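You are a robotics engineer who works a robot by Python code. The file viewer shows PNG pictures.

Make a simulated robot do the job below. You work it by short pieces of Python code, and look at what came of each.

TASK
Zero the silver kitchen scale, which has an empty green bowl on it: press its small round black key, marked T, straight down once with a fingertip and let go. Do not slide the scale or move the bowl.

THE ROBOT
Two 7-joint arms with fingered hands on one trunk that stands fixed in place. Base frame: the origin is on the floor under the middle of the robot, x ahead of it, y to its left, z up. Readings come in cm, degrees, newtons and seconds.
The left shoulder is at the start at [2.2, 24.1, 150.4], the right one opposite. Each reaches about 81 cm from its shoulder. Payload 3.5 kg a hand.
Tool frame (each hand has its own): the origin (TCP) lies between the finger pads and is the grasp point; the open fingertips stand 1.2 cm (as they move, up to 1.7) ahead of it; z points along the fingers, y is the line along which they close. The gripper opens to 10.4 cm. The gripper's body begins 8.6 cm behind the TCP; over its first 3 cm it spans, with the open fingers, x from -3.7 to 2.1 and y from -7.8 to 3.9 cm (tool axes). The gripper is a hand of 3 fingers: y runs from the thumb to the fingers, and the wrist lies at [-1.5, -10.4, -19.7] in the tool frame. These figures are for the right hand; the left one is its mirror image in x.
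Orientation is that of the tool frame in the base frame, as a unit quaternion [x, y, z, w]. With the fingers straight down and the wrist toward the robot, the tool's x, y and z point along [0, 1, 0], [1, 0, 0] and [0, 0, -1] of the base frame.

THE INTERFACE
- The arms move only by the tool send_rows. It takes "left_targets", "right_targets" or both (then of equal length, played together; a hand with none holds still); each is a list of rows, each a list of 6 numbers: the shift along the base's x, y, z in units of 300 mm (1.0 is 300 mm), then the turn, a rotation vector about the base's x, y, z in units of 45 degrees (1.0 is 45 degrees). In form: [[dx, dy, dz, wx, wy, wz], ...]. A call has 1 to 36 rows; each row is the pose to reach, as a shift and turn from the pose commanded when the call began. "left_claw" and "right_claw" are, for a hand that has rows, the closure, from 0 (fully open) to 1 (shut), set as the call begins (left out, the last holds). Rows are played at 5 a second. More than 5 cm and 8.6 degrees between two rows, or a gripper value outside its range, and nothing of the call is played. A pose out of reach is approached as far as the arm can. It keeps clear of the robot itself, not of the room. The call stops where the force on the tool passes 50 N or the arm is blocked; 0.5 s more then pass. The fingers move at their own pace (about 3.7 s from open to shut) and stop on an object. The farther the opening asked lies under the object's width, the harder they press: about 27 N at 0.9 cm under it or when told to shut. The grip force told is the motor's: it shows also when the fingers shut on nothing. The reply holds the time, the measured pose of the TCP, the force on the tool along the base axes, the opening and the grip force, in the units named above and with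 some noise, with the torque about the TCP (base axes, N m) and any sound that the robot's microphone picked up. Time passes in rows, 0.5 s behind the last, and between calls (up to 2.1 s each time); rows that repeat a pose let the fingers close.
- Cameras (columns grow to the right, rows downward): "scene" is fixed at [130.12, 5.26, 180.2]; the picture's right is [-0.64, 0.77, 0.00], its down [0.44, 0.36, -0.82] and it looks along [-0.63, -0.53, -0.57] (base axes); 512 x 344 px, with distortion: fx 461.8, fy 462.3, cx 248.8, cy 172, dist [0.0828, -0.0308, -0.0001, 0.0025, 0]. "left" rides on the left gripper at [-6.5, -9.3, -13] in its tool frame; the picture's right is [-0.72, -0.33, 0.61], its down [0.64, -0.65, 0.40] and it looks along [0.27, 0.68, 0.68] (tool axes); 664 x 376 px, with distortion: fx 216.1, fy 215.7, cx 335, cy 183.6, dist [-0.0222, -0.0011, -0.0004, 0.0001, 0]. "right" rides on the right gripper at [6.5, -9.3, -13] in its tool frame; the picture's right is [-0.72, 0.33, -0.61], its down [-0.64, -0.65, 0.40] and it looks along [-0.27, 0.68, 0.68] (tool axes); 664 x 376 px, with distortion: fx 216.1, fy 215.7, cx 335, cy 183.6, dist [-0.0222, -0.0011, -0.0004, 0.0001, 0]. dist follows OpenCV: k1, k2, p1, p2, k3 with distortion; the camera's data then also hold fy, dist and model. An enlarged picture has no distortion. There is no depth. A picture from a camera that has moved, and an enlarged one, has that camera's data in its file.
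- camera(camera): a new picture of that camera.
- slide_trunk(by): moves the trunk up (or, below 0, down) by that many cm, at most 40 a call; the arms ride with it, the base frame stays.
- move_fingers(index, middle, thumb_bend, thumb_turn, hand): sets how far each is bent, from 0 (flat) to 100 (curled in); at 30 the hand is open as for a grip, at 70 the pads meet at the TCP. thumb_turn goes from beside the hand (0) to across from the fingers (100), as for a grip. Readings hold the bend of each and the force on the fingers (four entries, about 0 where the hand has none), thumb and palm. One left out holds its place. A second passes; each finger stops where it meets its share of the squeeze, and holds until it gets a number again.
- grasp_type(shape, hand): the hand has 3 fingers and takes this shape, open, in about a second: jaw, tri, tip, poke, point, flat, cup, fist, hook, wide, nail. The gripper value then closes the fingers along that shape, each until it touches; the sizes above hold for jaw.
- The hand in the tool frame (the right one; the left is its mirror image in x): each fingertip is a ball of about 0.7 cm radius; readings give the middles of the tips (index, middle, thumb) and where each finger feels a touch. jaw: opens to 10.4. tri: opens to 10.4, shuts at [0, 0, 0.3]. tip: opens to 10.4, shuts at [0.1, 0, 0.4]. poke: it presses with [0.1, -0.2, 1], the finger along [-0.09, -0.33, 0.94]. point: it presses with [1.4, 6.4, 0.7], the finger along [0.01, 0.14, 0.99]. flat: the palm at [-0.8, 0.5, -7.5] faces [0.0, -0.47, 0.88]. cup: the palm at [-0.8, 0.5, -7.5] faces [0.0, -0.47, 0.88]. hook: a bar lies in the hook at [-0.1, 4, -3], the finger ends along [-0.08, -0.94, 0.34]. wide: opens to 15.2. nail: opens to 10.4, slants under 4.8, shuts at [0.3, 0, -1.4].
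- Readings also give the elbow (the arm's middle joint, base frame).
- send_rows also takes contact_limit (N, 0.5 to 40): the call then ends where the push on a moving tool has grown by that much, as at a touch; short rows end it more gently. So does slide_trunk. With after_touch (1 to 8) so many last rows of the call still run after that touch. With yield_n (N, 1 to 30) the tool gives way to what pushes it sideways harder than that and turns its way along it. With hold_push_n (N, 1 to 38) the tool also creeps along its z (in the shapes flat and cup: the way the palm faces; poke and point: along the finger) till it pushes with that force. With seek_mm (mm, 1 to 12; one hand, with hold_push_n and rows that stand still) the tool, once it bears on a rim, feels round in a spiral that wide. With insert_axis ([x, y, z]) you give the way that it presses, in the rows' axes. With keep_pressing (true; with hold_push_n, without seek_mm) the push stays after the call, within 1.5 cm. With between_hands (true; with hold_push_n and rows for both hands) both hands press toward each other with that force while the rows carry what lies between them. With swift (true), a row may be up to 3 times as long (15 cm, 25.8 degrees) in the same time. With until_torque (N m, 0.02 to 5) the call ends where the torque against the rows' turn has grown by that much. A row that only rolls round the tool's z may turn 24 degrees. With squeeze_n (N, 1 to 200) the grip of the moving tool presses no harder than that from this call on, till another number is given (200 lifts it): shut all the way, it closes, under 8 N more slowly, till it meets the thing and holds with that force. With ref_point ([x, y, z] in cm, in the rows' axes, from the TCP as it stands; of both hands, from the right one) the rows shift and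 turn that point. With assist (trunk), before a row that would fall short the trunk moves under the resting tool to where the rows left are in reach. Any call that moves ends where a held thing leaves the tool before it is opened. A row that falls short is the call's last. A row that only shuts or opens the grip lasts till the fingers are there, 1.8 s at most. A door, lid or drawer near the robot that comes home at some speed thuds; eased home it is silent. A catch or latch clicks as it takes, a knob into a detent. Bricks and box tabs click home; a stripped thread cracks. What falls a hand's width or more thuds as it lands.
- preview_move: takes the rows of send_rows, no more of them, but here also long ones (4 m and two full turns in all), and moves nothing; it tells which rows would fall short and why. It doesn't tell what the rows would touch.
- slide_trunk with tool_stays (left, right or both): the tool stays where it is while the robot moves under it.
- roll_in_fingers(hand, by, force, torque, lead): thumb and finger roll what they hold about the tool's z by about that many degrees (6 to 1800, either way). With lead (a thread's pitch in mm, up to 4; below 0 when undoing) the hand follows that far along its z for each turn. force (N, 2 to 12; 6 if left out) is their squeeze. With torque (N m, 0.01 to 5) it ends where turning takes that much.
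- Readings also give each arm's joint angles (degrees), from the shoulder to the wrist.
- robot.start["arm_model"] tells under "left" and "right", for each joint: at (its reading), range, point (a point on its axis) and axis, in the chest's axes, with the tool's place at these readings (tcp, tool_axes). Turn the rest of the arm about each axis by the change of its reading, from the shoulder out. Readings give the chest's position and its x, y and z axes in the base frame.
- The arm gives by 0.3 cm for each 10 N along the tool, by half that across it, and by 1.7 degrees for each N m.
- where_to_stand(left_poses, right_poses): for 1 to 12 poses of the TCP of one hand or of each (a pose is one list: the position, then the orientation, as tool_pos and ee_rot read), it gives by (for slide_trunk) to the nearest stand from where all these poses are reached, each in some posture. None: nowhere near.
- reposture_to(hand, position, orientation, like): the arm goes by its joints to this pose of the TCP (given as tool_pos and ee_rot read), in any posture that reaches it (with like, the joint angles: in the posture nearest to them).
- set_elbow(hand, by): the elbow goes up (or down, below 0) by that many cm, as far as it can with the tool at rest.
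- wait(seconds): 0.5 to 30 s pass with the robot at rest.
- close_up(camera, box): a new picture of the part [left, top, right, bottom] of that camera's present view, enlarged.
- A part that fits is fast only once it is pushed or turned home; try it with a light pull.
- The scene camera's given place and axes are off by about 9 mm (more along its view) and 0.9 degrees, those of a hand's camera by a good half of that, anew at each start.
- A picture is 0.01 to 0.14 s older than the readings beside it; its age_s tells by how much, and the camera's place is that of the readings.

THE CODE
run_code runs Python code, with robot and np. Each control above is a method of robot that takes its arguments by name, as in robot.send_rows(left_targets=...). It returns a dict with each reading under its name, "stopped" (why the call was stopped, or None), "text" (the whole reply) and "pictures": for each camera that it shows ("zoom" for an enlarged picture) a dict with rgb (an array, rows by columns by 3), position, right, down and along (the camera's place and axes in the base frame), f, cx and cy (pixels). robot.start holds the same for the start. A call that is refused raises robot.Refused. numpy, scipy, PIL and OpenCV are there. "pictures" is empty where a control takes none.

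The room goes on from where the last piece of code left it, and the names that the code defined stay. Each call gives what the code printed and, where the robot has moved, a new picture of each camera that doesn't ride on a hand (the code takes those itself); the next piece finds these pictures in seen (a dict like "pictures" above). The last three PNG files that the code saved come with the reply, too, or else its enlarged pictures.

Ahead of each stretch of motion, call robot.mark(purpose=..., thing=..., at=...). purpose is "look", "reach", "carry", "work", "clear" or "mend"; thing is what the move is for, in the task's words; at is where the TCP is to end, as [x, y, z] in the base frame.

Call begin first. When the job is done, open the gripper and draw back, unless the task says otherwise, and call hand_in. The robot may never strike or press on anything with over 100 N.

Request:
begin()

```text
The code runs in /workdir/runs/start0.
time: 0.0
left_tool_pos: [34.28, -5.34, 108.72]
left_ee_rot: [0.707, 0.707, -0.001, 0.0]
left_ft_force: [0.3, -0.6, -0.4]
left_ft_torque: [0.02, -0.01, 0.01]
left_opening: 10.37
left_finger_force: 0.2
left_shape: jaw
left_bend: [30.0, 30.0, 30.0, 97.0]
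left_finger forces: [0.1, 0.0, 0.0, 0.0, 0.1, 0.0]
left_fingertips: [[-0.58, 5.82, 0.21], [1.1, 5.92, 0.38], [-0.01, -5.85, 0.17]]
left_joint angles: [12.7, -3.8, -57.8, 100.6, -22.7, -89.9, 54.8]
left_elbow: [10.1, 19.66, 121.53]
right_tool_pos: [32.34, -42.53, 107.68]
right_ee_rot: [0.707, 0.708, -0.001, 0.0]
right_ft_force: [-1.1, -0.6, 0.2]
right_ft_torque: [0.02, 0.01, 0.01]
right_opening: 10.36
right_finger_force: 0.1
right_shape: jaw
right_bend: [30.0, 30.0, 30.0, 97.0]
right_finger forces: [0.1, 0.1, 0.0, 0.0, 0.0, 0.1]
right_fingertips: [[0.59, 5.84, 0.24], [-1.12, 5.99, 0.42], [-0.01, -5.88, 0.15]]
right_joint angles: [-33.9, 58.6, 7.2, 114.3, 36.6, -40.9, 26.4]
right_elbow: [-4.21, -50.07, 136.11]
trunk travel left (down, up): [-59.9, 15.5]
chest position: [0.25, -0.08, 150.5]
chest axes: [[1.0, 0.0002, -0.0056], [-0.0002, 1.0, 0.0], [0.0056, 0.0, 1.0]]
at 0 s; pictures: scene
```

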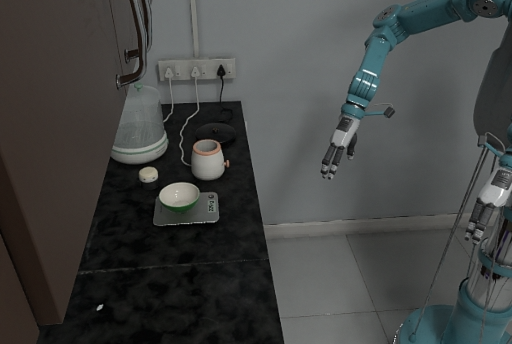

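```python
from PIL import Image
print({k:(v if k not in('pictures','text') else None) for k,v in robot.start.items()})
s=robot.start['pictures']['scene']
print({k:v for k,v in s.items() if k!='rgb'})
z=robot.close_up(camera='scene',box=[145,170,235,235])
zz=z['pictures']['zoom']; print({k:v for k,v in zz.items() if k!='rgb'}, zz['rgb'].shape)
Image.fromarray(zz['rgb']).save('z0.png')
r=robot.camera(camera='right'); r0=r['pictures']['right']
Image.fromarray(r0['rgb']).save('r0.png')
l=robot.camera(camera='left'); l0=l['pictures']['left']
Image.fromarray(l0['rgb']).save('l0.png')
print({k:v for k,v in r0.items() if k!='rgb'})
print({k:v for k,v in l0.items() if k!='rgb'})
```

```text
{'stopped': None, 'text': None, 'time': 0.0, 'left_tool_pos': [34.28, -5.34, 108.72], 'left_ee_rot': [0.707, 0.707, -0.001, 0.0], 'left_ft_force': [0.3, -0.6, -0.4], 'left_ft_torque': [0.02, -0.01, 0.01], 'left_opening': 10.37, 'left_finger_force': 0.2, 'left_shape': 'jaw', 'left_bend': [30.0, 30.0, 30.0, 97.0], 'left_finger forces': [0.1, 0.0, 0.0, 0.0, 0.1, 0.0], 'left_fingertips': [[-0.58, 5.82, 0.21], [1.1, 5.92, 0.38], [-0.01, -5.85, 0.17]], 'left_joint angles': [12.7, -3.8, -57.8, 100.6, -22.7, -89.9, 54.8], 'left_elbow': [10.1, 19.66, 121.53], 'right_tool_pos': [32.34, -42.53, 107.68], 'right_ee_rot': [0.707, 0.708, -0.001, 0.0], 'right_ft_force': [-1.1, -0.6, 0.2], 'right_ft_torque': [0.02, 0.01, 0.01], 'right_opening': 10.36, 'right_finger_force': 0.1, 'right_shape': 'jaw', 'right_bend': [30.0, 30.0, 30.0, 97.0], 'right_finger forces': [0.1, 0.1, 0.0, 0.0, 0.0, 0.1], 'right_fingertips': [[0.59, 5.84, 0.24], [-1.12, 5.99, 0.42], [-0.01, -5.88, 0.15]], 'right_joint angles': [-33.9, 58.6, 7.2, 114.3, 36.6, -40.9, 26.4], 'right_elbow': [-4.21, -50.07, 136.11], 'trunk travel left (down, up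)': [-59.9, 15.5], 'chest position': [0.25, -0.08, 150.5], 'chest axes': [[1.0, 0.0002, -0.0056], [-0.0002, 1.0, 0.0], [0.0056, 0.0, 1.0]], 'pictures': None, 'arm_model': {'left': {'at': [12.66, -3.85, -57.76, 100.58, -22.66, -89.91, 54.8], 'range': [[-66.0, 170.0], [-23.0, 147.0], [-147.0, 147.0], [2.0, 144.0], [-164.0, 164.0], [-115.0, 115.0], [-172.0, 172.0]], 'point': [[2.0, 17.35, 0.0], [2.0, 24.05, 0.0], [3.98, 23.44, -8.81], [10.05, 19.6, -28.87], [15.03, 11.69, -28.42], [23.73, -3.78, -21.83], [27.06, -3.78, -26.21]], 'axis': [[0.0, -1.0, 0.0], [0.9757, 0.0, 0.2192], [-0.2187, 0.0671, 0.9735], [-0.8331, -0.5323, -0.1505], [-0.4593, 0.8172, -0.3481], [-0.65, -0.5763, -0.4953], [-0.6062, 0.0001, 0.7953]], 'slides': [False, False, False, False, False, False, False], 'tcp': [34.28, -5.29, -41.5], 'tool_axes': [[0.0002, 1.0, 0.0], [1.0, -0.0002, 0.0055], [0.0055, 0.0, -1.0]]}, 'right': {'at': [-33.89, 58.56, 7.15, 114.33, 36.64, -40.92, 26.37], 'range': [[-66.0, 170.0], [-23.0, 147.0], [-147.0, 147.0], [2.0, 144.0], [-164.0, 164.0], [-115.0, 115.0], [-172.0, 172.0]], 'point': [[2.0, -17.35, 0.0], [2.0, -24.05, 0.0], [-0.63, -31.77, -3.92], [-4.24, -49.97, -14.4], [4.28, -49.68, -18.27], [21.78, -44.14, -22.91], [25.12, -44.14, -27.28]], 'axis': [[0.0, -1.0, 0.0], [-0.8301, 0.0, 0.5576], [-0.2908, -0.8532, -0.433], [0.3686, -0.5176, 0.7722], [0.9243, 0.2923, -0.2453], [0.3547, -0.8952, 0.2698], [0.6062, 0.0005, -0.7953]], 'slides': [False, False, False, False, False, False, False], 'tcp': [32.33, -42.63, -42.58], 'tool_axes': [[-0.0017, 1.0, -0.0006], [1.0, 0.0017, 0.0055], [0.0055, -0.0006, -1.0]]}}}
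{'position': array([130.12,   5.26, 180.2 ]), 'right': array([-0.6382,  0.7699,  0.    ]), 'down': array([ 0.4367,  0.362 , -0.8236]), 'along': array([-0.6341, -0.5256, -0.5672]), 'f': 461.8, 'cx': 248.8, 'cy': 172.0, 'fy': 462.3, 'dist': array([ 0.0828, -0.0308, -0.0001,  0.0025,  0.    ]), 'model': 'radial', 'age_s': 0.071}
{'position': array([130.12,   5.26, 180.2 ]), 'right': array([-0.6382,  0.7699,  0.    ]), 'down': array([ 0.4367,  0.362 , -0.8236]), 'along': array([-0.6341, -0.5256, -0.5672]), 'f': 2462.1, 'cx': 568.7, 'cy': 10.7, 'age_s': 0.071} (346, 512, 3)
{'position': array([ 23.08, -35.99, 120.63]), 'right': array([ 0.3258, -0.719 ,  0.6138]), 'down': array([-0.6516, -0.6412, -0.4053]), 'along': array([ 0.6851, -0.2679, -0.6774]), 'f': 216.1, 'cx': 335.0, 'cy': 183.6, 'fy': 215.7, 'dist': array([-0.0222, -0.0011, -0.0004,  0.0001,  0.    ]), 'model': 'radial', 'age_s': 0.026}
{'position': array([ 24.95, -11.75, 121.8 ]), 'right': array([-0.3261, -0.7196, -0.6131]), 'down': array([-0.6529,  0.6404, -0.4045]), 'along': array([ 0.6836,  0.2685, -0.6787]), 'f': 216.1, 'cx': 335.0, 'cy': 183.6, 'fy': 215.7, 'dist': array([-0.0222, -0.0011, -0.0004,  0.0001,  0.    ]), 'model': 'radial', 'age_s': 0.025}
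at 0 s; pictures: z0.png, r0.png, l0.png
```

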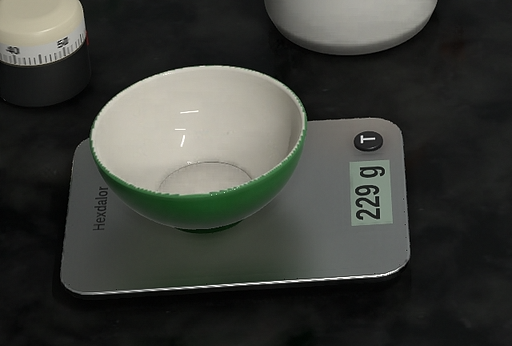

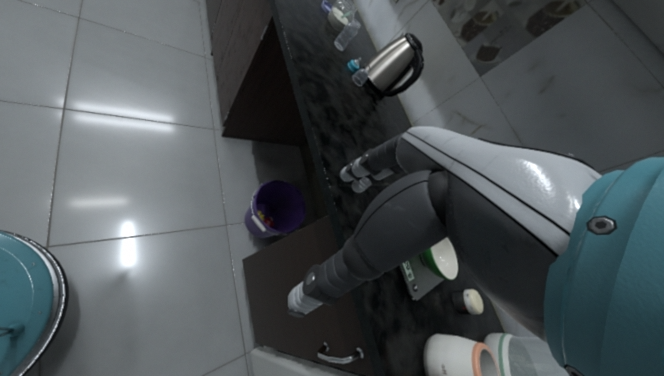

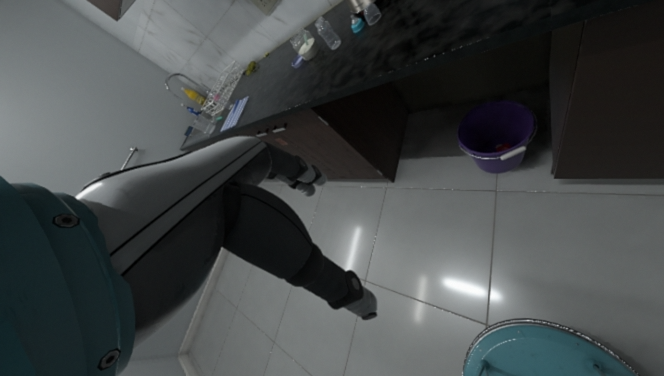

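```python
z=robot.close_up(camera='right',box=[385,245,455,315])
zr=z['pictures']['zoom']; print({k:v for k,v in zr.items() if k!='rgb'}, zr['rgb'].shape)
Image.fromarray(zr['rgb']).resize((zr['rgb'].shape[1]*2,zr['rgb'].shape[0]*2),Image.LANCZOS).save('zr.png')
z=robot.close_up(camera='scene',box=[190,185,230,230])
zs=z['pictures']['zoom']; print({k:v for k,v in zs.items() if k!='rgb'}, zs['rgb'].shape)
Image.fromarray(zs['rgb']).resize((zs['rgb'].shape[1]*2,zs['rgb'].shape[0]*2),Image.LANCZOS).save('zs.png')
Image.fromarray(s['rgb']).resize((1536,1032),Image.LANCZOS).save('s.png')
```

```text
{'position': array([ 23.08, -35.99, 120.63]), 'right': array([ 0.3258, -0.719 ,  0.6138]), 'down': array([-0.6516, -0.6412, -0.4053]), 'along': array([ 0.6851, -0.2679, -0.6774]), 'f': 1127.6, 'cx': -117.4, 'cy': -322.0, 'age_s': 0.026} (377, 664, 3)
{'position': array([130.12,   5.26, 180.2 ]), 'right': array([-0.6382,  0.7699,  0.    ]), 'down': array([ 0.4367,  0.362 , -0.8236]), 'along': array([-0.6341, -0.5256, -0.5672]), 'f': 3553.4, 'cx': 554.1, 'cy': -99.7, 'age_s': 0.071} (346, 512, 3)
at 0 s; pictures: zr.png, zs.png, s.png
```

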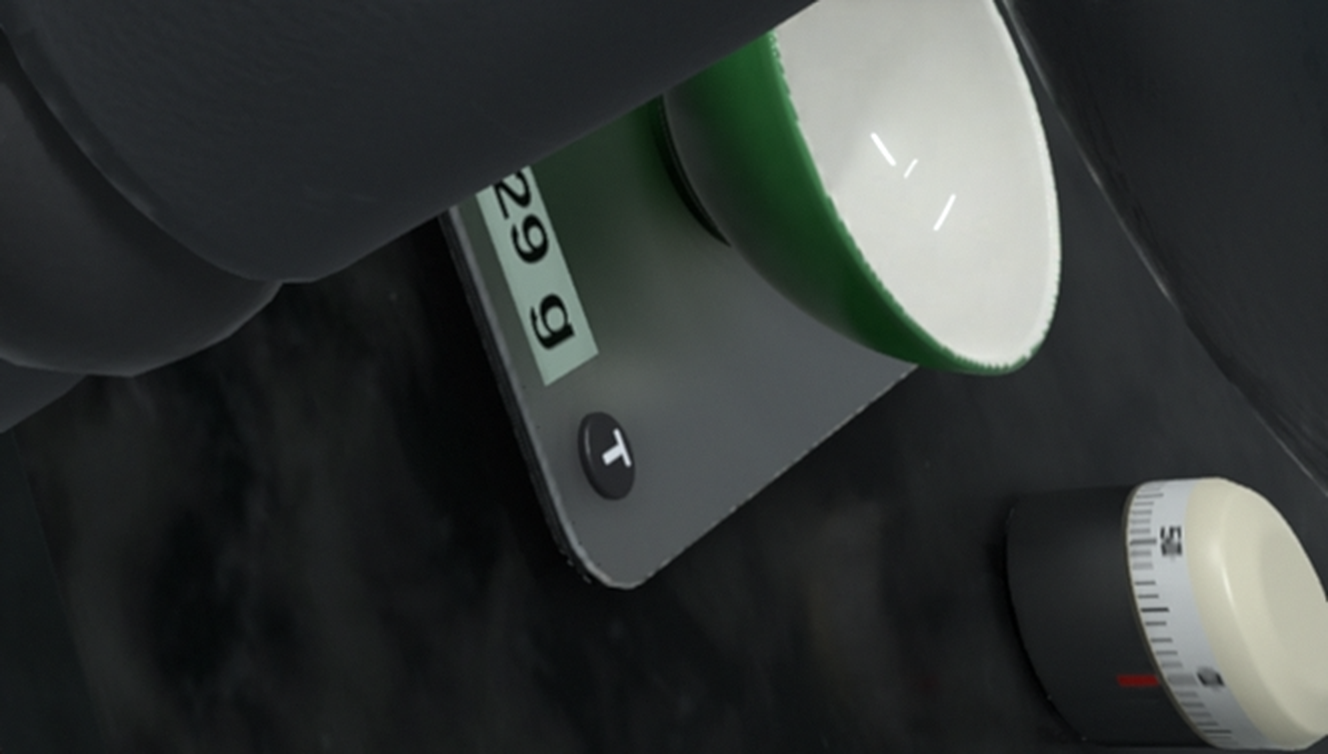

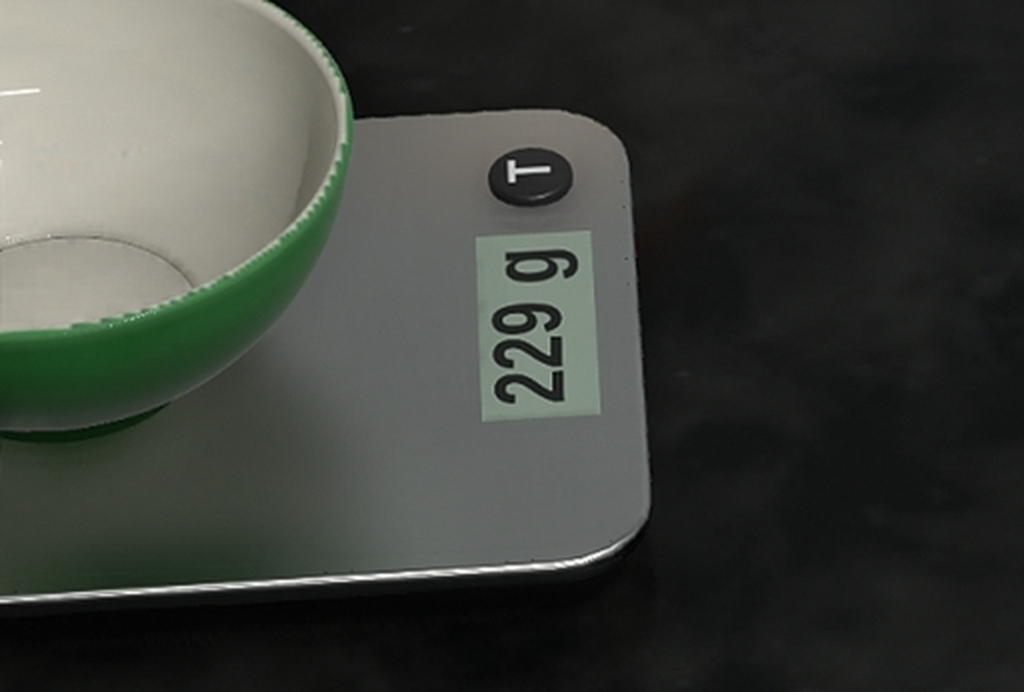

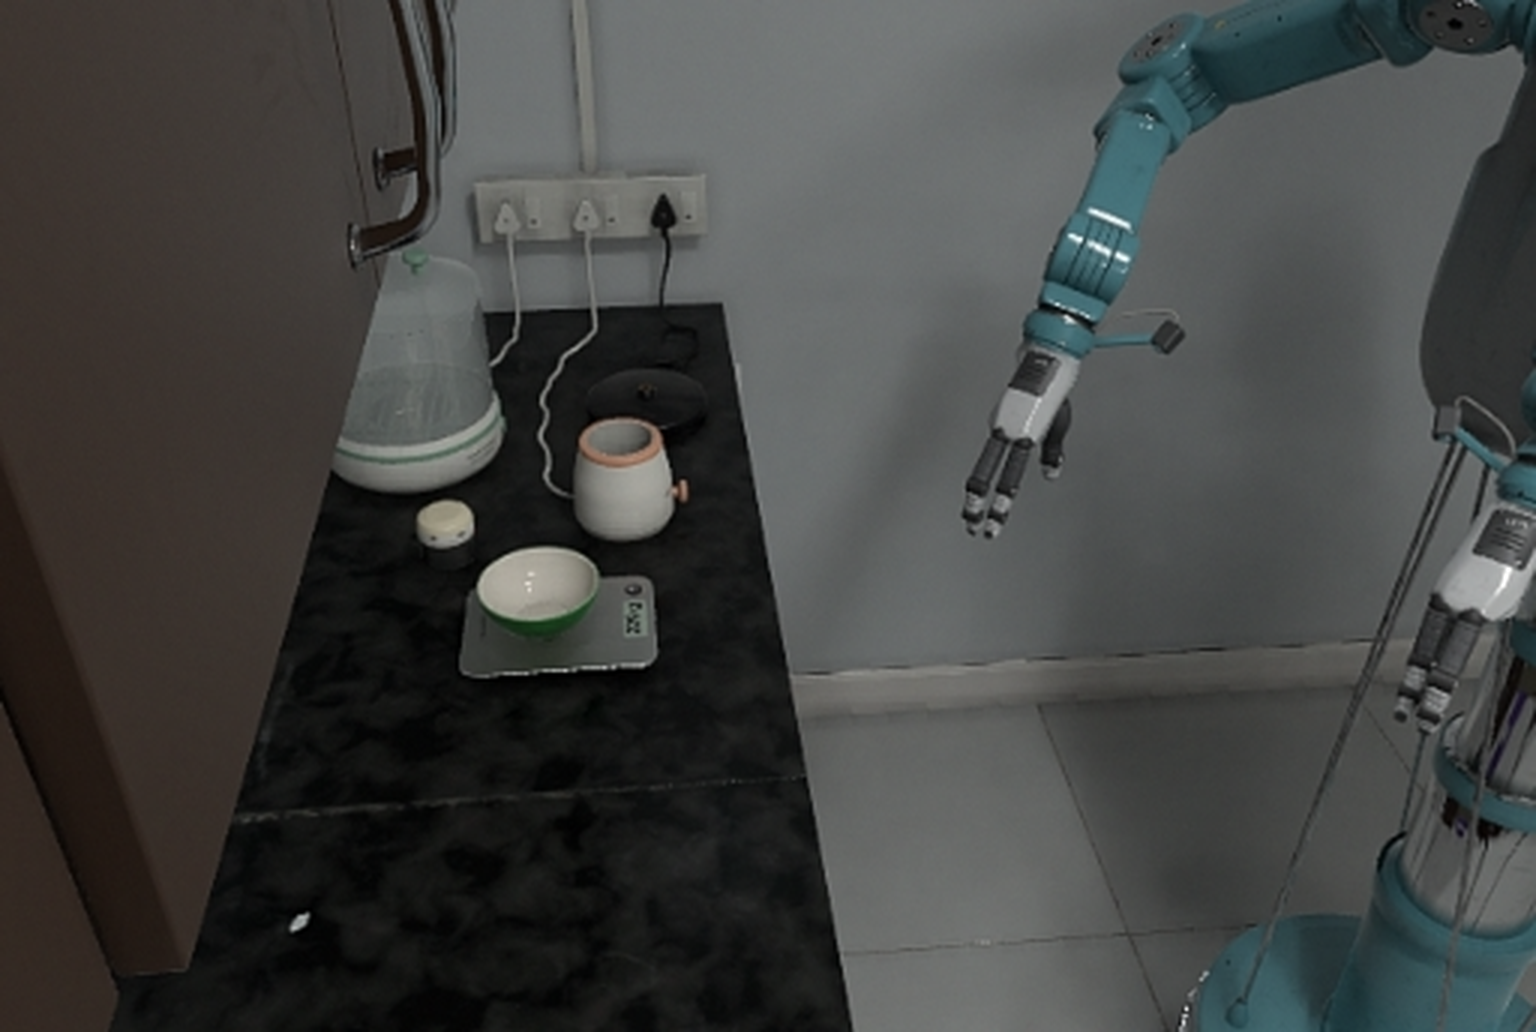

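```python
import cv2
from scipy.spatial.transform import Rotation as R
def ray(c,u,v):
    if 'dist' in c:
        K=np.array([[c['f'],0,c['cx']],[0,c.get('fy',c['f']),c['cy']],[0,0,1]])
        x,y=cv2.undistortPoints(np.array([[[u,v]]],float),K,np.array(c['dist']))[0,0]
    else:
        x=(u-c['cx'])/c['f']; y=(v-c['cy'])/c['f']
    d=x*c['right']+y*c['down']+c['along']
    return np.array(c['position'],float),d/np.linalg.norm(d)
def tri(*rays):
    A=np.zeros((3,3));b=np.zeros(3)
    for o,d in rays:
        M=np.eye(3)-np.outer(d,d);A+=M;b+=M@o
    p=np.linalg.solve(A,b)
    return p,[round(float(np.linalg.norm(np.cross(p-o,d))),2) for o,d in rays]
def atz(r,z):
    o,d=r; return o+d*(z-o[2])/d[2]
def proj(c,p):
    q=np.array(p)-c['position']; x,y,z=q@c['right'],q@c['down'],q@c['along']
    if 'dist' in c:
        K=np.array([[c['f'],0,c['cx']],[0,c.get('fy',c['f']),c['cy']],[0,0,1]])
        return cv2.projectPoints(np.array([[x,y,z]]),np.zeros(3),np.zeros(3),K,np.array(c['dist']))[0][0,0]
    return np.array([c['cx']+c['f']*x/z,c['cy']+c['f']*y/z])
np.set_printoptions(precision=2,suppress=True)
key,e=tri(ray(zs,530/2,172/2),ray(zr,613/2,453/2));print('key',key,e)
print('disp',tri(ray(zs,476/2,237/2),ray(zr,599/2,352/2)),tri(ray(zs,591/2,230/2),ray(zr,546/2,386/2)))
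zk=key[2]
for n,p in dict(dispA=(476,237),dispB=(591,230),dispC=(601,414),dispD=(482,421),kl=(488,177),kr=(573,177)).items(): print(n,atz(ray(zs,p[0]/2,p[1]/2),zk))
for n,p in dict(a=(403,117),b=(412,274),c=(58,295),d=(75,138)).items(): print(n,atz(ray(zz,*p),zk))
for h in (4,5,6,7):
  print('bowl rim',h,[atz(ray(zz,*p),zk+h) for p in [(91,135),(307,125),(200,66),(200,197)]])
print('bowl foot',atz(ray(zz,205,233),zk))
print('warmer base',atz(ray(s,623/3,520/3),zk-2), 'top',tri(ray(s,621/3,438/3),ray(r0,490,372)))
for t in robot.start['right_fingertips']:
    p=np.array(robot.start['right_tool_pos'])+R.from_quat(robot.start['right_ee_rot']).apply(t); print(p,proj(s,p)*3,proj(r0,p))
for t in robot.start['left_fingertips']:
    p=np.array(robot.start['left_tool_pos'])+R.from_quat(robot.start['left_ee_rot']).apply(t); print(p,proj(s,p)*3,proj(l0,p))
```

```text
key [ 47.32 -78.65  89.21] [0.72, 0.72]
disp (array([ 49.43, -78.19,  89.  ]), [0.72, 0.72]) (array([ 47.73, -76.52,  89.  ]), [0.72, 0.72])
dispA [ 49.04 -78.96  89.21]
dispB [ 47.35 -77.29  89.21]
dispC [ 51.6  -73.04  89.21]
dispD [ 53.28 -74.73  89.21]
kl [ 47.41 -80.18  89.21]
kr [ 46.27 -78.81  89.21]
a [ 43.73 -79.54  89.21]
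b [ 54.2  -69.15  89.21]
c [ 68.12 -83.14  89.21]
d [ 57.97 -93.41  89.21]
bowl rim 4 [array([ 60.36, -88.57,  93.21]), array([ 51.67, -79.6 ,  93.21]), array([ 51.6 , -88.72,  93.21]), array([ 60.27, -79.51,  93.21])]
bowl rim 5 [array([ 61.16, -87.49,  94.21]), array([ 52.58, -78.62,  94.21]), array([ 52.5 , -87.64,  94.21]), array([ 61.08, -78.54,  94.21])]
bowl rim 6 [array([ 61.96, -86.42,  95.21]), array([ 53.48, -77.65,  95.21]), array([ 53.4 , -86.56,  95.21]), array([ 61.88, -77.56,  95.21])]
bowl rim 7 [array([ 62.76, -85.34,  96.21]), array([ 54.38, -76.67,  96.21]), array([ 54.3 , -85.47,  96.21]), array([ 62.68, -76.59,  96.21])]
bowl foot [ 59.15 -80.77  89.21]
warmer base [ 36.09 -91.57  87.21] top (array([ 36.21, -90.85,  97.99]), [0.72, 0.72])
[ 38.18 -41.93 107.43] [996.28 546.19] [346.28 176.59]
[ 38.33 -43.64 107.25] [978.68 541.45] [357.65 187.51]
[ 26.46 -42.55 107.54] [1056.01  487.17] [298.26 304.38]
[ 40.1   -5.92 108.5 ] [1413.81  730.33] [324.86 175.58]
[ 40.2   -4.24 108.33] [1437.17  743.32] [313.8  186.61]
[ 28.43  -5.35 108.56] [1473.53  653.79] [373.98 301.04]
at 0 s; pictures: none, as the robot has not moved
```

```python
def zoom(cam,box,name,k=2):
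    c=robot.close_up(camera=cam,box=box)['pictures']['zoom']
    Image.fromarray(c['rgb']).resize((c['rgb'].shape[1]*k,c['rgb'].shape[0]*k),Image.LANCZOS).save(name)
    return c
zh=zoom('scene',[305,140,375,190],'zh.png')
zl=zoom('scene',[442,205,512,255],'zl.png')
zf=zoom('right',[310,150,400,210],'zf.png')
st=robot.start
tipsR=np.array(st['right_tool_pos'])+R.from_quat(st['right_ee_rot']).apply(st['right_fingertips'])
tipsL=np.array(st['left_tool_pos'])+R.from_quat(st['left_ee_rot']).apply(st['left_fingertips'])
print([proj(zh,p)*2 for p in tipsR]);print([proj(zl,p)*2 for p in tipsL]);print([proj(zf,p)*2 for p in tipsR])
print(zh['f'],zl['f'],zf['f'])
print('edge',atz(ray(s,722/3,305/3),87),atz(ray(s,850/3,1030/3),87))
R0=R.from_matrix(np.array([[0,1,0],[1,0,0],[0,0,-1]]).T)
fd=np.array([-0.09,-0.33,0.94]);fd/=np.linalg.norm(fd)
def align(a,b):
    v=np.cross(a,b);return R.from_rotvec(v/np.linalg.norm(v)*np.arccos(a@b))
Rv=align(R0.apply(fd),np.array([0,0,-1.]))*R0
for yaw in (-30,-40,-50,-60,-70):
    Rt=R.from_euler('z',yaw,degrees=True)*Rv
    poses=[list(key+[0,0,h]-Rt.apply([0.1,-0.2,1]))+list(Rt.as_quat()) for h in (6,-1)]
    w=robot.where_to_stand(right_poses=poses)
    wr=np.array(poses[1][:3])+Rt.apply([-1.5,-10.4,-19.7])
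    print(yaw,w['text'],wr,np.linalg.norm(wr[:2]-[2.2,-24.1]))
```

```text
[array([405.21, 580.71]), array([324.67, 558.95]), array([677.78, 309.41])]
[array([445.52, 528.88]), array([548.04, 586.9 ]), array([711.59, 178.04])]
[array([554.52, 333.85]), array([696.53, 470.51]), array([ -49.23, 1946.13])]
3201.4 3233.0 1349.6
edge [ -15.15 -119.98   87.  ] [ 74.24 -30.8   87.  ]
-30 by: -50.0 [ 31.44 -73.29 104.16] 57.22927202362691
-40 by: -50.0 [ 32.61 -70.62 104.16] 55.578265607280585
-50 by: -50.0 [ 34.23 -68.19 104.16] 54.494640129573
-60 by: -50.0 [ 36.25 -66.07 104.16] 54.04609474252813
-70 by: -50.0 [ 38.6  -64.34 104.16] 54.26201758829157
at 0 s; pictures: scene, zh.png, zl.png, zf.png
```

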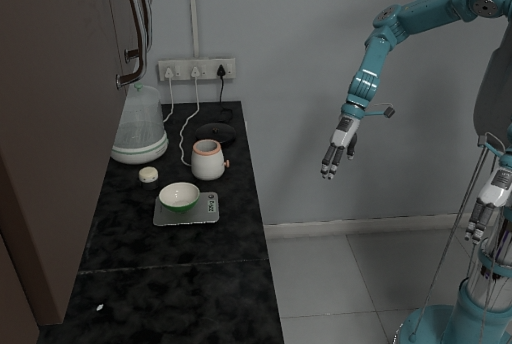

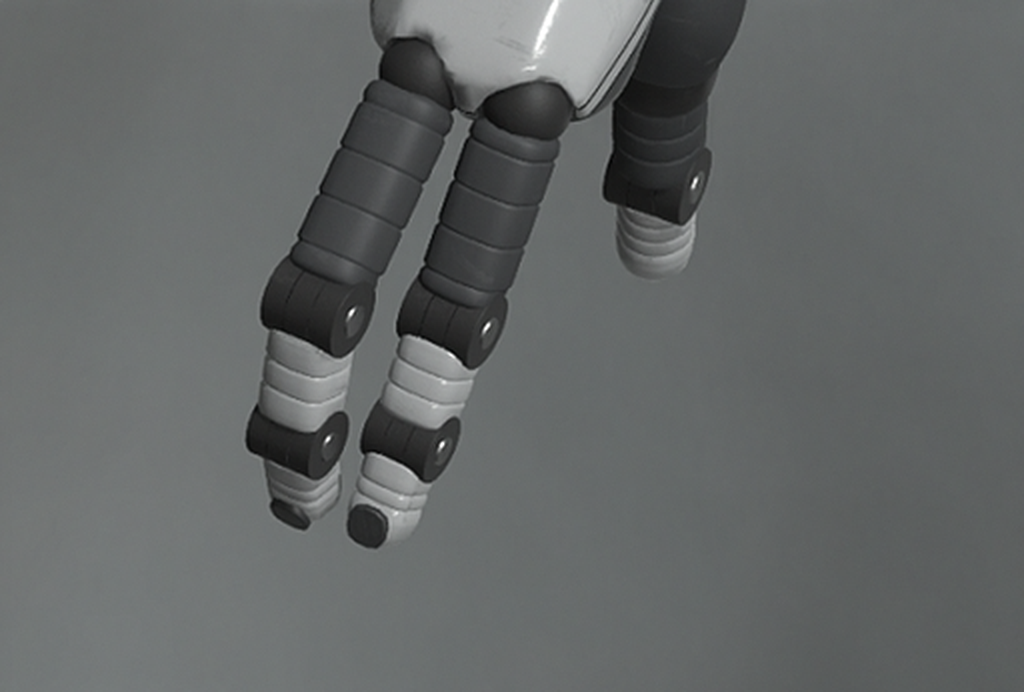

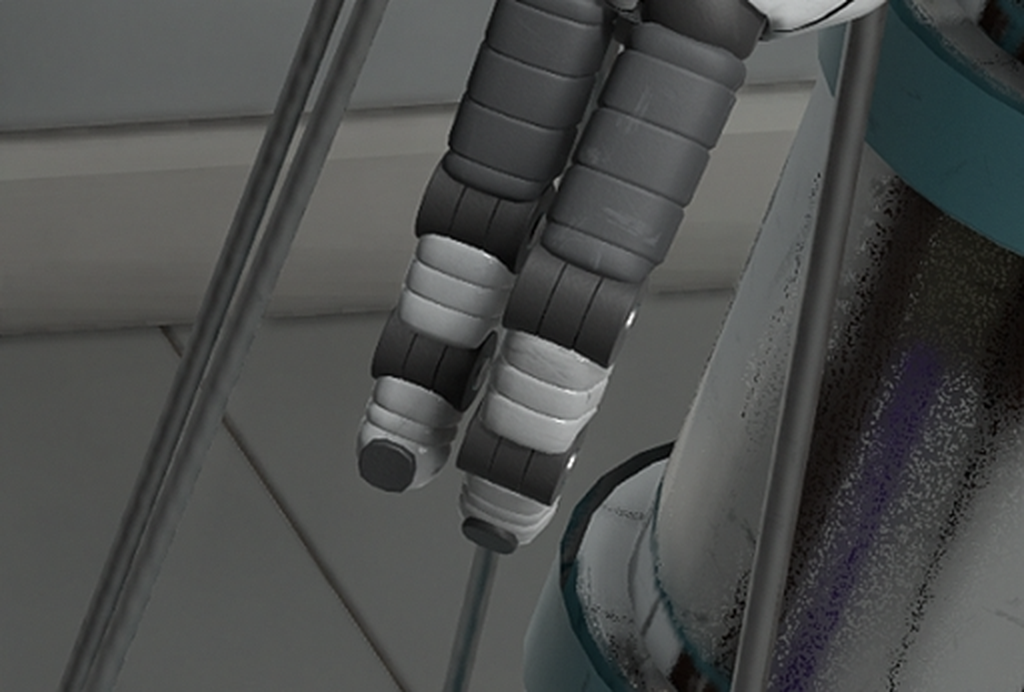

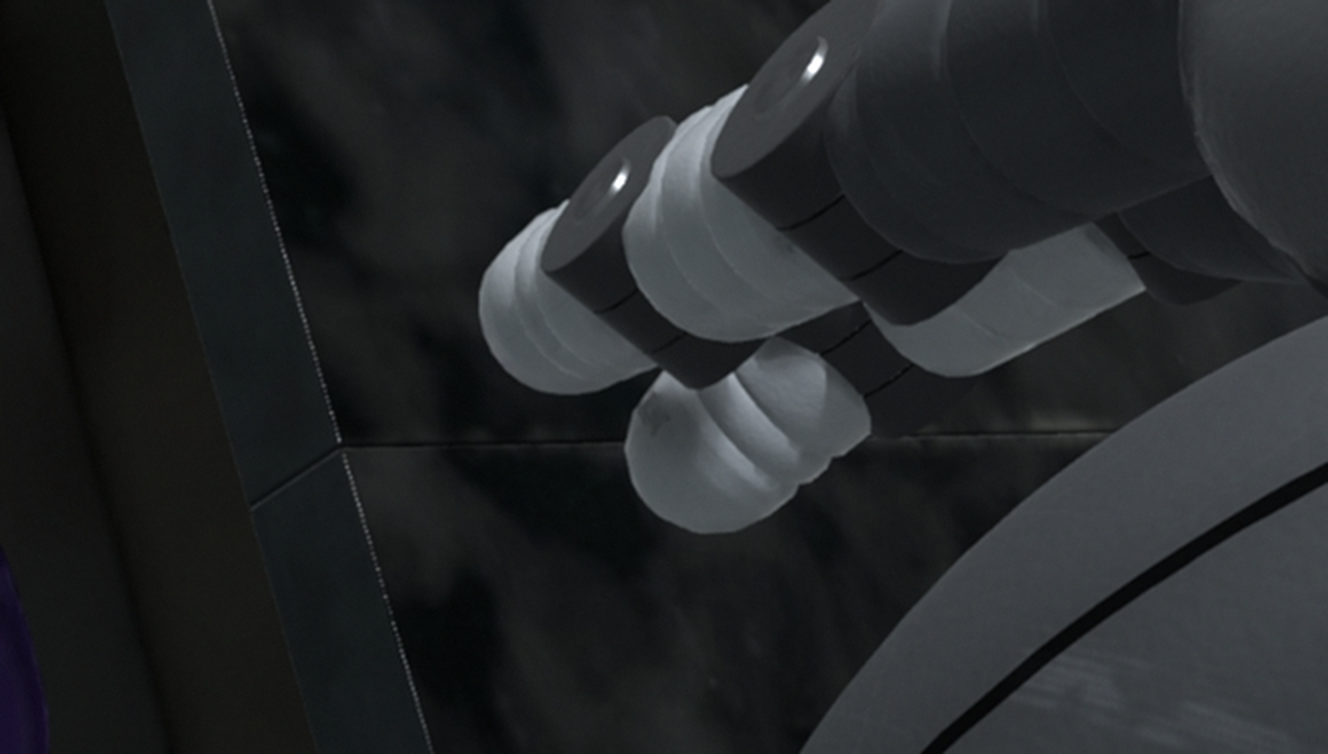

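```python
from scipy.optimize import least_squares
zseam=zoom('scene',[250,245,290,272],'zseam.png')
for tilt in (0,5,10,15,20,25,30):
  for yaw in (-50,-60):
    Rt=R.from_euler('z',yaw,degrees=True)*R.from_euler('y',-tilt,degrees=True)*Rv
    poses=[list(key+[0,0,h]-Rt.apply([0.1,-0.2,1]))+list(Rt.as_quat()) for h in (6,-1)]
    w=robot.where_to_stand(right_poses=poses)
    wr=np.array(poses[1][:3])+Rt.apply([-1.5,-10.4,-19.7])
    print(tilt,yaw,w['text'],wr,np.linalg.norm(wr[:2]-[2.2,-24.1]))
Rt=R.from_euler('z',-55,degrees=True)*Rv
p=key+[0,0,5]-Rt.apply([0.1,-0.2,1])
Rc=R.from_quat(st['right_ee_rot'])
row=list((p-st['right_tool_pos'])/30)+list((Rt*Rc.inv()).as_rotvec(degrees=True)/45)
print(robot.preview_move(right_targets=[row])['text'])
```

```text
0 -50 by: -50.0 [ 34.23 -68.19 104.16] 54.494640129573
0 -60 by: -50.0 [ 36.25 -66.07 104.16] 54.04609474252813
5 -50 by: -50.0 [ 33.38 -67.17 102.66] 53.170936808088
5 -60 by: -50.0 [ 35.59 -64.92 102.66] 52.736013049715105
10 -50 by: -50.0 [ 32.61 -66.26 101.06] 51.982198257736684
10 -60 by: -50.0 [ 34.99 -63.89 101.06] 51.56010305276838
15 -50 by: -50.0 [ 31.94 -65.45  99.36] 50.93743159131965
15 -60 by: -40.0 [ 34.47 -62.98  99.36] 50.52710930085503
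20 -50 by: -50.0 [ 31.36 -64.77  97.58] 50.04454603719293
20 -60 by: -40.0 [ 34.02 -62.21  97.58] 49.644677578834994
25 -50 by: -50.0 [ 30.89 -64.2   95.72] 49.310295110561206
25 -60 by: -40.0 [ 33.65 -61.57  95.72] 48.919308864039046
30 -50 by: -50.0 [ 30.52 -63.77  93.81] 48.74022788217565
30 -60 by: -40.0 [ 33.36 -61.08  93.81] 48.3563235266199
right hand would fall short: row 1 (row 1: the arm is stretched; short by 11.9 cm and 17.0 degrees; the last pose is in reach with the trunk moved by -30.0 cm; with assist the robot looks for a place from which the rows are in reach)
right fingertips at the last pose, as now bent (base frame): [[50.7, -83.0, 96.9], [49.4, -84.1, 96.7], [44.0, -74.2, 93.1]]
at 0 s; pictures: scene, zseam.png
```

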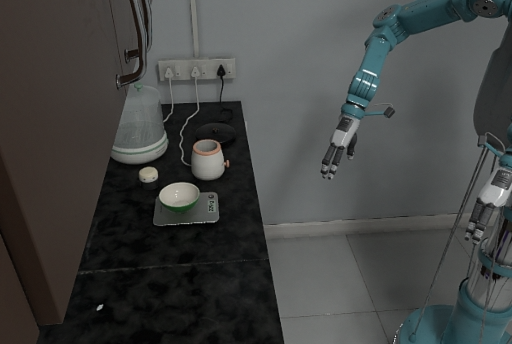

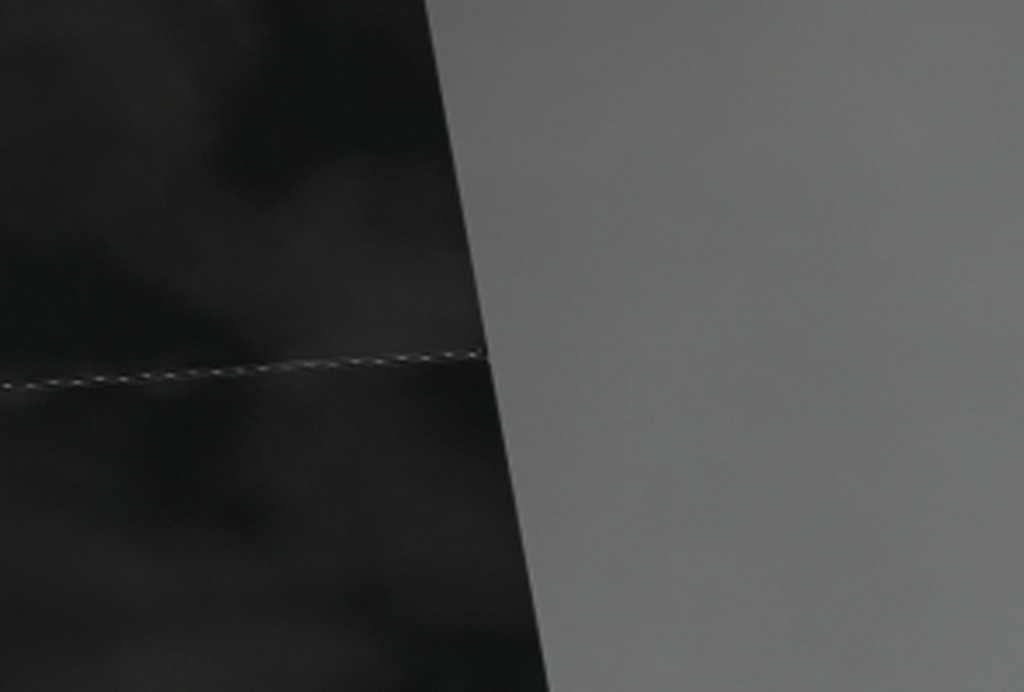

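```python
def corr(c,x):
    # x: 3 shift (camera axes, cm), 3 rotation (camera axes, rad)
    M=np.array([c['right'],c['down'],c['along']]).T
    M2=M@R.from_rotvec(x[3:6]).as_matrix()
    d={k:v for k,v in c.items() if k!='rgb'}
    d['position']=c['position']+M@x[:3]; d['right'],d['down'],d['along']=M2.T
    return d
# known-point observations: (camera kind, picture, point, pixel, sigma cm)
known=[('s',zh,tipsR[0],(384/2,515/2),.12),('s',zh,tipsR[1],(304/2,493/2),.12),('s',zh,tipsR[2],(654/2,245/2),.15),
       ('s',zl,tipsL[0],(402/2,452/2),.12),('s',zl,tipsL[1],(503/2,511/2),.12),
       ('h',zf,tipsR[0],(555/2,320/2),.08),('h',zf,tipsR[1],(700/2,458/2),.08)]
free={'key':[('s',zs,(530/2,172/2)),('h',zr,(613/2,453/2))],
      'dA':[('s',zs,(476/2,237/2)),('h',zr,(599/2,352/2))],
      'dB':[('s',zs,(591/2,230/2)),('h',zr,(546/2,386/2))],
      'seam':[('s',zseam,(487/2,355/2)),('h',zf,(342/2,447/2))]}
def solve():
    names=list(free)
    p0=[tri(*[ray(c,*px) for _,c,px in free[n]])[0] for n in names]
    def res(x):
        X={'s':x[:6],'h':x[6:12]}
        r=list(x[:3]/[.5,.5,.8])+list(x[3:6]/np.radians(.55))+list(x[6:9]/.3)+list(x[9:12]/np.radians(.33))
        def one(k,c,p,px,sg):
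            cc=corr(c,X[k]); dist=(p-cc['position'])@cc['along']
            return list((proj(cc,p)-px)/c['f']*dist/sg)
        for k,c,p,px,sg in known: r+=one(k,c,p,px,sg)
        for i,n in enumerate(names):
            for k,c,px in free[n]: r+=one(k,c,x[12+3*i:15+3*i],px,.08)
        return np.array(r)
    o=least_squares(res,np.r_[np.zeros(12),np.ravel(p0)])
    C=np.linalg.inv(o.jac.T@o.jac)
    P={n:o.x[12+3*i:15+3*i] for i,n in enumerate(names)}
    print('res',o.fun); print(P,'sd key',np.sqrt(np.diag(C))[12:15])
    return o.x[:6],o.x[6:12],P
xs,xh,P=solve(); key=P['key']
am=st['arm_model']['right']
def fk(q):
    Rr=R.identity();t=np.zeros(3);pts=[]
    for i in range(7):
        a=np.array(am['axis'][i]);p=np.array(am['point'][i]);Ri=R.from_rotvec(a/np.linalg.norm(a)*np.radians(q[i]-am['at'][i]))
        pts.append(Rr.apply(p)+t)
        t=Rr.apply(p-Ri.apply(p))+t;Rr=Rr*Ri
    return Rr.apply(am['tcp'])+t,Rr*R.from_matrix(np.array(am['tool_axes']).T),pts
rg=np.array(am['range'])
def ik(p,Rt,dz,q0):
    pc=p-np.array([0.25,-0.08,150.5+dz])
    def f(q):
        a,b,_=fk(q);return np.r_[a-pc,(b*Rt.inv()).as_rotvec()*20,(q-q0)*0.002]
    o=least_squares(f,np.clip(q0,rg[:,0]+1.1,rg[:,1]-1.1),bounds=(rg[:,0]+1,rg[:,1]-1));return o.x,np.linalg.norm(o.fun[:6])
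p0=np.array(st['right_tool_pos'])
for dz,tilt,yaw in [(-35,0,-55),(-40,0,-55),(-35,8,-55),(-40,8,-55),(-40,8,-60),(-40,15,-60)]:
    q=np.array(am['at'])
    for d in np.linspace(0,dz,9): q,e=ik(p0,Rc,d,q)
    print(dz,tilt,yaw,'after slide',q,round(e,2),fk(q)[2][3]+[0,0,150.5+dz])
    Rt=R.from_euler('z',yaw,degrees=True)*R.from_euler('y',-tilt,degrees=True)*Rv
    p1=key+[0,0,5]-Rt.apply([0.1,-0.2,1])
    for u in np.linspace(0,1,11): q,e=ik(p0+(p1-p0)*u,R.from_rotvec((Rt*Rc.inv()).as_rotvec()*u)*Rc,dz,q)
    print('   hover',q,round(e,2),fk(q)[2][3]+[0,0,150.5+dz])
    q,e=ik(p1-[0,0,6],Rt,dz,q);print('   press',q,round(e,2),fk(q)[2][3]+[0,0,150.5+dz])
```

```text
res [ 0.09  0.25 -0.84 -0.94  0.21  0.07  0.04  0.31 -0.08 -0.04 -0.28 -0.01
 -0.16  0.05 -0.15  0.13  0.11  0.1   0.22  0.09  0.23 -0.15  0.23  0.12
 -0.07  0.02 -0.01 -0.01 -0.01 -0.    0.01  0.03  0.03  0.01  0.01  0.02
  0.02  0.   -0.16 -0.13 -0.19 -0.07]
{'key': array([ 47.53, -78.53,  88.34]), 'dA': array([ 49.65, -78.07,  88.13]), 'dB': array([ 47.94, -76.4 ,  88.12]), 'seam': array([ 55.95, -48.53,  86.23])} sd key [0.19 0.25 0.24]
-35 0 -55 after slide [-31.4   77.62  66.39 128.57  84.94 -90.98  26.99] 0.0 [  0.95 -54.08 111.57]
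   hover [-65.   108.02  33.13  53.13  64.24 -24.05  69.82] 0.0 [ 12.82 -52.25 117.89]
   press [-65.   119.89   0.2   55.19  34.11 -10.83 130.74] 1.41 [ 16.84 -50.2  119.25]
-40 0 -55 after slide [-27.54  84.12  69.69 123.21  90.67 -95.68  27.71] 0.0 [  2.7  -54.33 109.67]
   hover [-60.34 104.54  43.49  54.97  64.77 -33.31  57.53] 0.0 [ 11.27 -52.75 113.38]
   press [-65.   109.87  27.78  52.44  64.81 -21.18  74.08] 0.0 [ 13.5  -51.97 113.06]
-35 8 -55 after slide [-31.4   77.62  66.39 128.57  84.94 -90.98  26.99] 0.0 [  0.95 -54.08 111.57]
   hover [-64.15 103.91  33.46  61.66  31.24 -26.26  98.29] 0.0 [ 10.95 -52.95 117.17]
   press [-65.   118.84   0.12  60.47   7.48 -21.15 155.64] 1.22 [ 16.4  -50.47 119.05]
-40 8 -55 after slide [-27.54  84.12  69.69 123.21  90.67 -95.68  27.71] 0.0 [  2.7  -54.33 109.67]
   hover [-56.18 100.28  38.88  64.31  40.31 -31.99  79.09] 0.0 [  9.19 -53.41 112.62]
   press [-65.   105.38  30.45  60.86  28.83 -24.97 104.11] 0.0 [ 11.56 -52.75 112.23]
-40 8 -60 after slide [-27.54  84.12  69.69 123.21  90.67 -95.68  27.71] 0.0 [  2.7  -54.33 109.67]
   hover [-58.11 102.15  39.86  64.8   37.86 -37.72  85.31] 0.0 [ 10.08 -53.15 112.93]
   press [-65.   107.83  28.71  61.37  30.83 -30.67 107.49] 0.0 [ 12.62 -52.34 112.67]
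-40 15 -60 after slide [-27.54  84.12  69.69 123.21  90.67 -95.68  27.71] 0.0 [  2.7  -54.33 109.67]
   hover [-56.14 100.57  34.87  70.07  20.89 -39.59 101.32] 0.0 [  9.25 -53.4  112.52]
   press [-65.   107.7   24.82  65.69  13.25 -36.08 125.8 ] 0.0 [ 12.45 -52.42 112.5 ]
at 0 s; pictures: none, as the robot has not moved
```

```python
Rt=R.from_euler('z',-55,degrees=True)*R.from_euler('y',-4,degrees=True)*Rv
hover=key+[0,0,4]-Rt.apply([0.1,-0.2,1])
robot.mark(purpose='reach',thing='small round black T key of the kitchen scale',at=[float(v) for v in hover])
r=robot.slide_trunk(by=-40,tool_stays='right');print(r['text'])
if r['stopped'] is None:
    r=robot.grasp_type(shape='poke',hand='right');print(r['text'])
zh2=zoom('scene',[295,120,395,190],'zh2.png')
r1=robot.camera(camera='right')['pictures']['right'];Image.fromarray(r1['rgb']).resize((1328,752),Image.LANCZOS).save('r1.png')
```

```text
time: 6.4
left_tool_pos: [34.34, -5.26, 68.8]
left_ee_rot: [0.707, 0.707, -0.001, 0.0]
left_ft_force: [0.1, 0.1, 0.2]
left_ft_torque: [-0.03, -0.01, -0.03]
left_opening: 10.37
left_finger_force: 0.0
left_shape: jaw
left_bend: [30.0, 30.0, 30.0, 97.0]
left_finger forces: [0.1, 0.0, 0.0, 0.0, 0.0, 0.0]
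left_fingertips: [[-0.58, 5.82, 0.21], [1.1, 5.92, 0.38], [-0.01, -5.85, 0.17]]
left_joint angles: [21.3, 0.5, -69.4, 110.7, -26.8, -98.3, 62.6]
left_elbow: [15.41, 21.61, 80.25]
right_tool_pos: [32.29, -42.53, 107.72]
right_ee_rot: [0.707, 0.708, -0.001, 0.0]
right_ft_force: [0.0, 0.4, 0.3]
right_ft_torque: [-0.02, 0.03, -0.02]
right_opening: 10.36
right_finger_force: 0.1
right_shape: jaw
right_bend: [30.0, 30.0, 30.0, 97.0]
right_finger forces: [0.1, 0.0, 0.1, 0.0, 0.0, 0.1]
right_fingertips: [[0.59, 5.84, 0.24], [-1.12, 5.99, 0.42], [-0.01, -5.88, 0.15]]
right_joint angles: [-31.3, 74.6, 98.3, 131.5, 99.6, -104.0, 27.0]
right_elbow: [5.93, -53.91, 106.44]
trunk travel left (down, up): [-19.9, 55.5]
chest position: [7.99, 0.07, 110.48]
chest axes: [[0.9748, 0.0, -0.223], [0.0, 1.0, 0.0], [0.223, 0.0, 0.9748]]
time: 8.0
left_tool_pos: [34.32, -5.26, 68.76]
left_ee_rot: [0.707, 0.707, -0.001, 0.0]
left_ft_force: [0.3, -0.3, 0.3]
left_ft_torque: [-0.01, 0.03, -0.04]
left_opening: 10.37
left_finger_force: 0.1
left_shape: jaw
left_bend: [30.0, 30.0, 30.0, 97.0]
left_finger forces: [0.0, 0.0, 0.0, 0.0, 0.0, 0.0]
left_fingertips: [[-0.58, 5.82, 0.21], [1.1, 5.92, 0.38], [-0.01, -5.85, 0.17]]
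left_joint angles: [21.3, 0.5, -69.4, 110.6, -26.8, -98.3, 62.7]
left_elbow: [15.41, 21.61, 80.25]
right_tool_pos: [32.29, -42.53, 107.68]
right_ee_rot: [0.707, 0.708, -0.001, 0.0]
right_ft_force: [-0.1, -0.6, 0.5]
right_ft_torque: [0.01, -0.02, 0.02]
right_opening: 0.0
right_finger_force: 0.1
right_shape: poke
right_bend: [69.0, 92.0, 100.0, 96.0]
right_finger forces: [0.0, 0.0, 0.0, 0.0, 0.1, 0.0]
right_fingertips: [[0.17, 0.46, 0.39], [-0.88, -0.29, -4.54], [1.0, 0.06, -3.94]]
right_joint angles: [-31.4, 74.5, 98.2, 131.6, 99.5, -103.9, 27.0]
right_elbow: [5.93, -53.91, 106.44]
trunk travel left (down, up): [-19.9, 55.5]
chest position: [7.97, 0.07, 110.49]
chest axes: [[0.9749, 0.0, -0.2227], [0.0, 1.0, 0.0], [0.2227, 0.0, 0.9749]]
at 8 s; pictures: scene, zh2.png, r1.png
```

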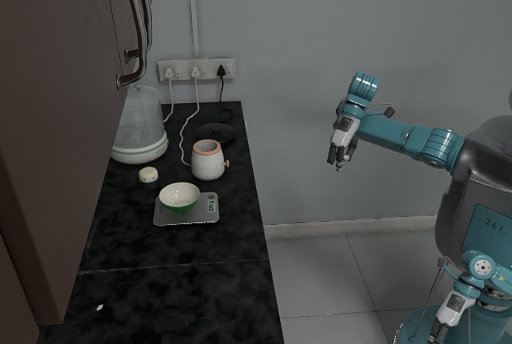

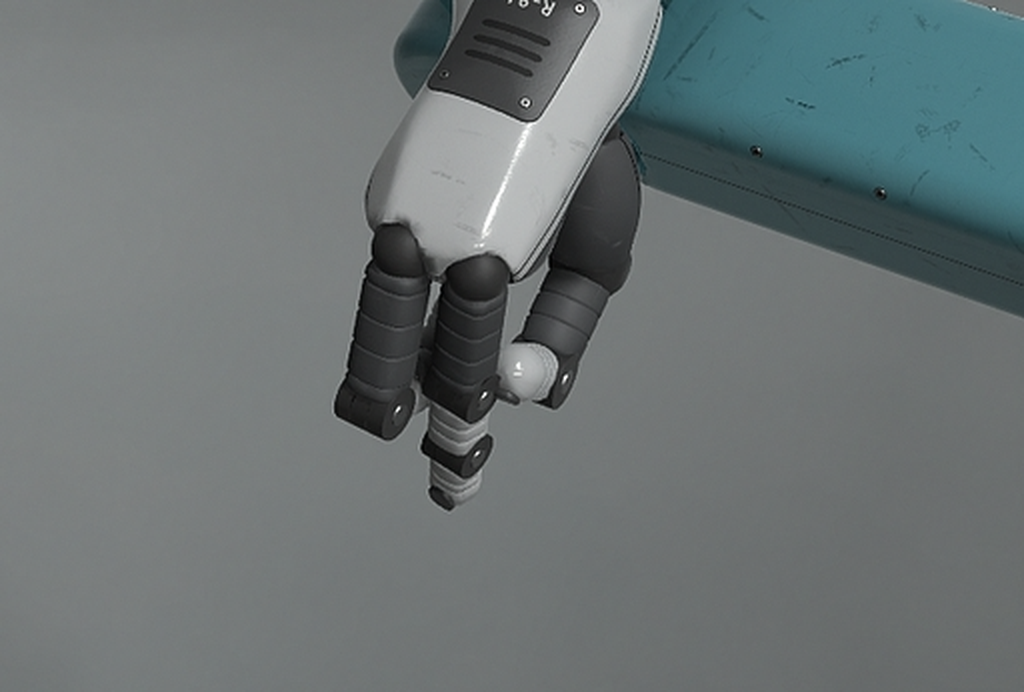

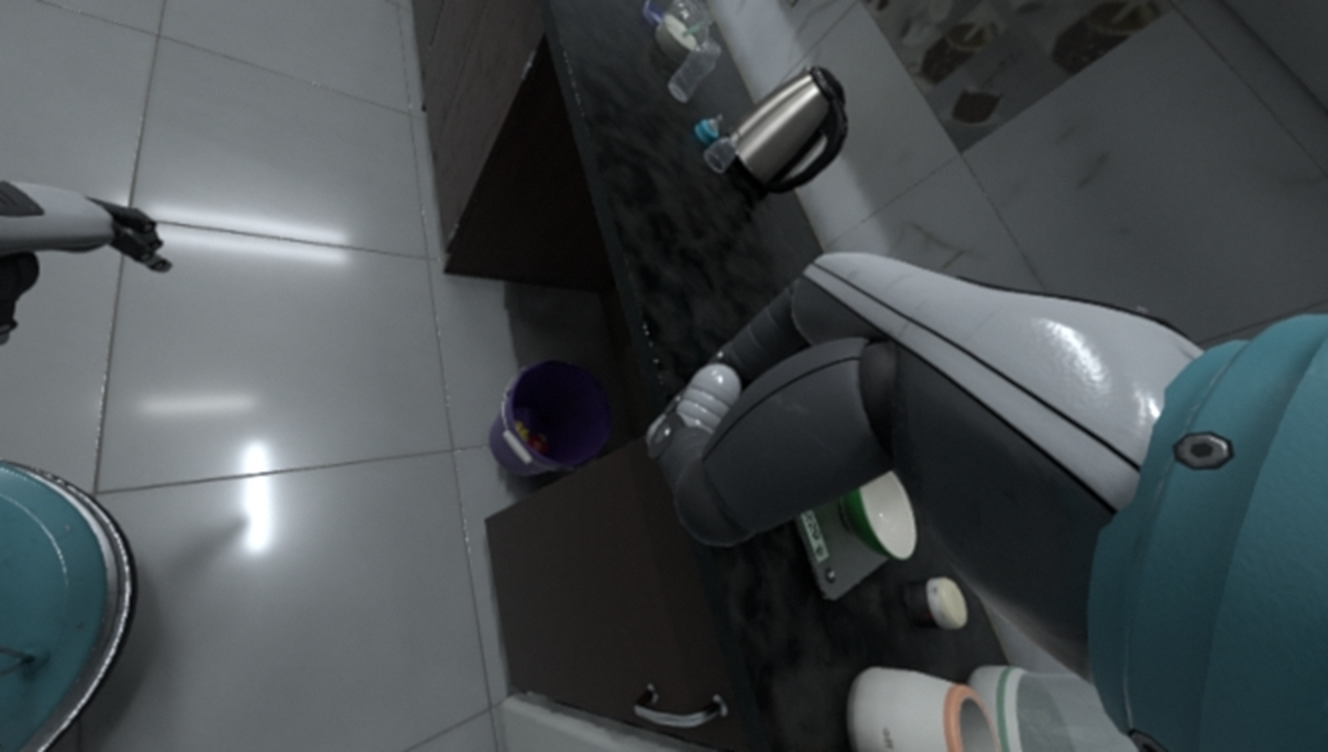

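```python
tip=np.array(r['right_fingertips'][0])
Rt=R.from_euler('z',-58,degrees=True)*R.from_euler('y',-6,degrees=True)*Rv
hover=key+[0,0,2.5+0.7]-Rt.apply(tip)
p0=np.array(r['right_tool_pos']);Rc=R.from_quat(r['right_ee_rot'])
rv=(Rt*Rc.inv()).as_rotvec(degrees=True)
N=16;rows=[]
ctrl=hover+(p0-hover)*[0.25,0.25,0]+[0,0,10]
for i in range(1,N+1):
    t=i/N;u=t*t*(3-2*t)
    p=(1-u)**2*p0+2*u*(1-u)*ctrl+u*u*hover
    rows.append([float(v) for v in np.r_[(p-p0)/30,rv*u/45]])
A=np.diff(np.vstack([np.zeros(6),rows]),axis=0)
print(hover,np.linalg.norm(A[:,:3],axis=1)*30,np.linalg.norm(A[:,3:],axis=1)*45)
down=[list(np.array(rows[-1])+[0,0,-d/30,0,0,0]) for d in (1,2,3,3.6)]
print(robot.preview_move(right_targets=rows+down)['text'])
```

```text
[ 47.05 -78.14  91.68] [0.66 1.84 2.79 3.49 3.95 4.17 4.19 4.04 3.75 3.37 2.94 2.46 1.96 1.44
 0.9  0.31] [0.71 2.   3.1  4.02 4.76 5.31 5.68 5.86 5.86 5.68 5.31 4.76 4.02 3.1
 2.   0.71]
every row is in reach
right fingertips at the last pose, as now bent (base frame): [[47.5, -78.7, 88.0], [44.8, -77.1, 91.9], [46.7, -76.5, 91.7]]
at 8 s; pictures: scene
```

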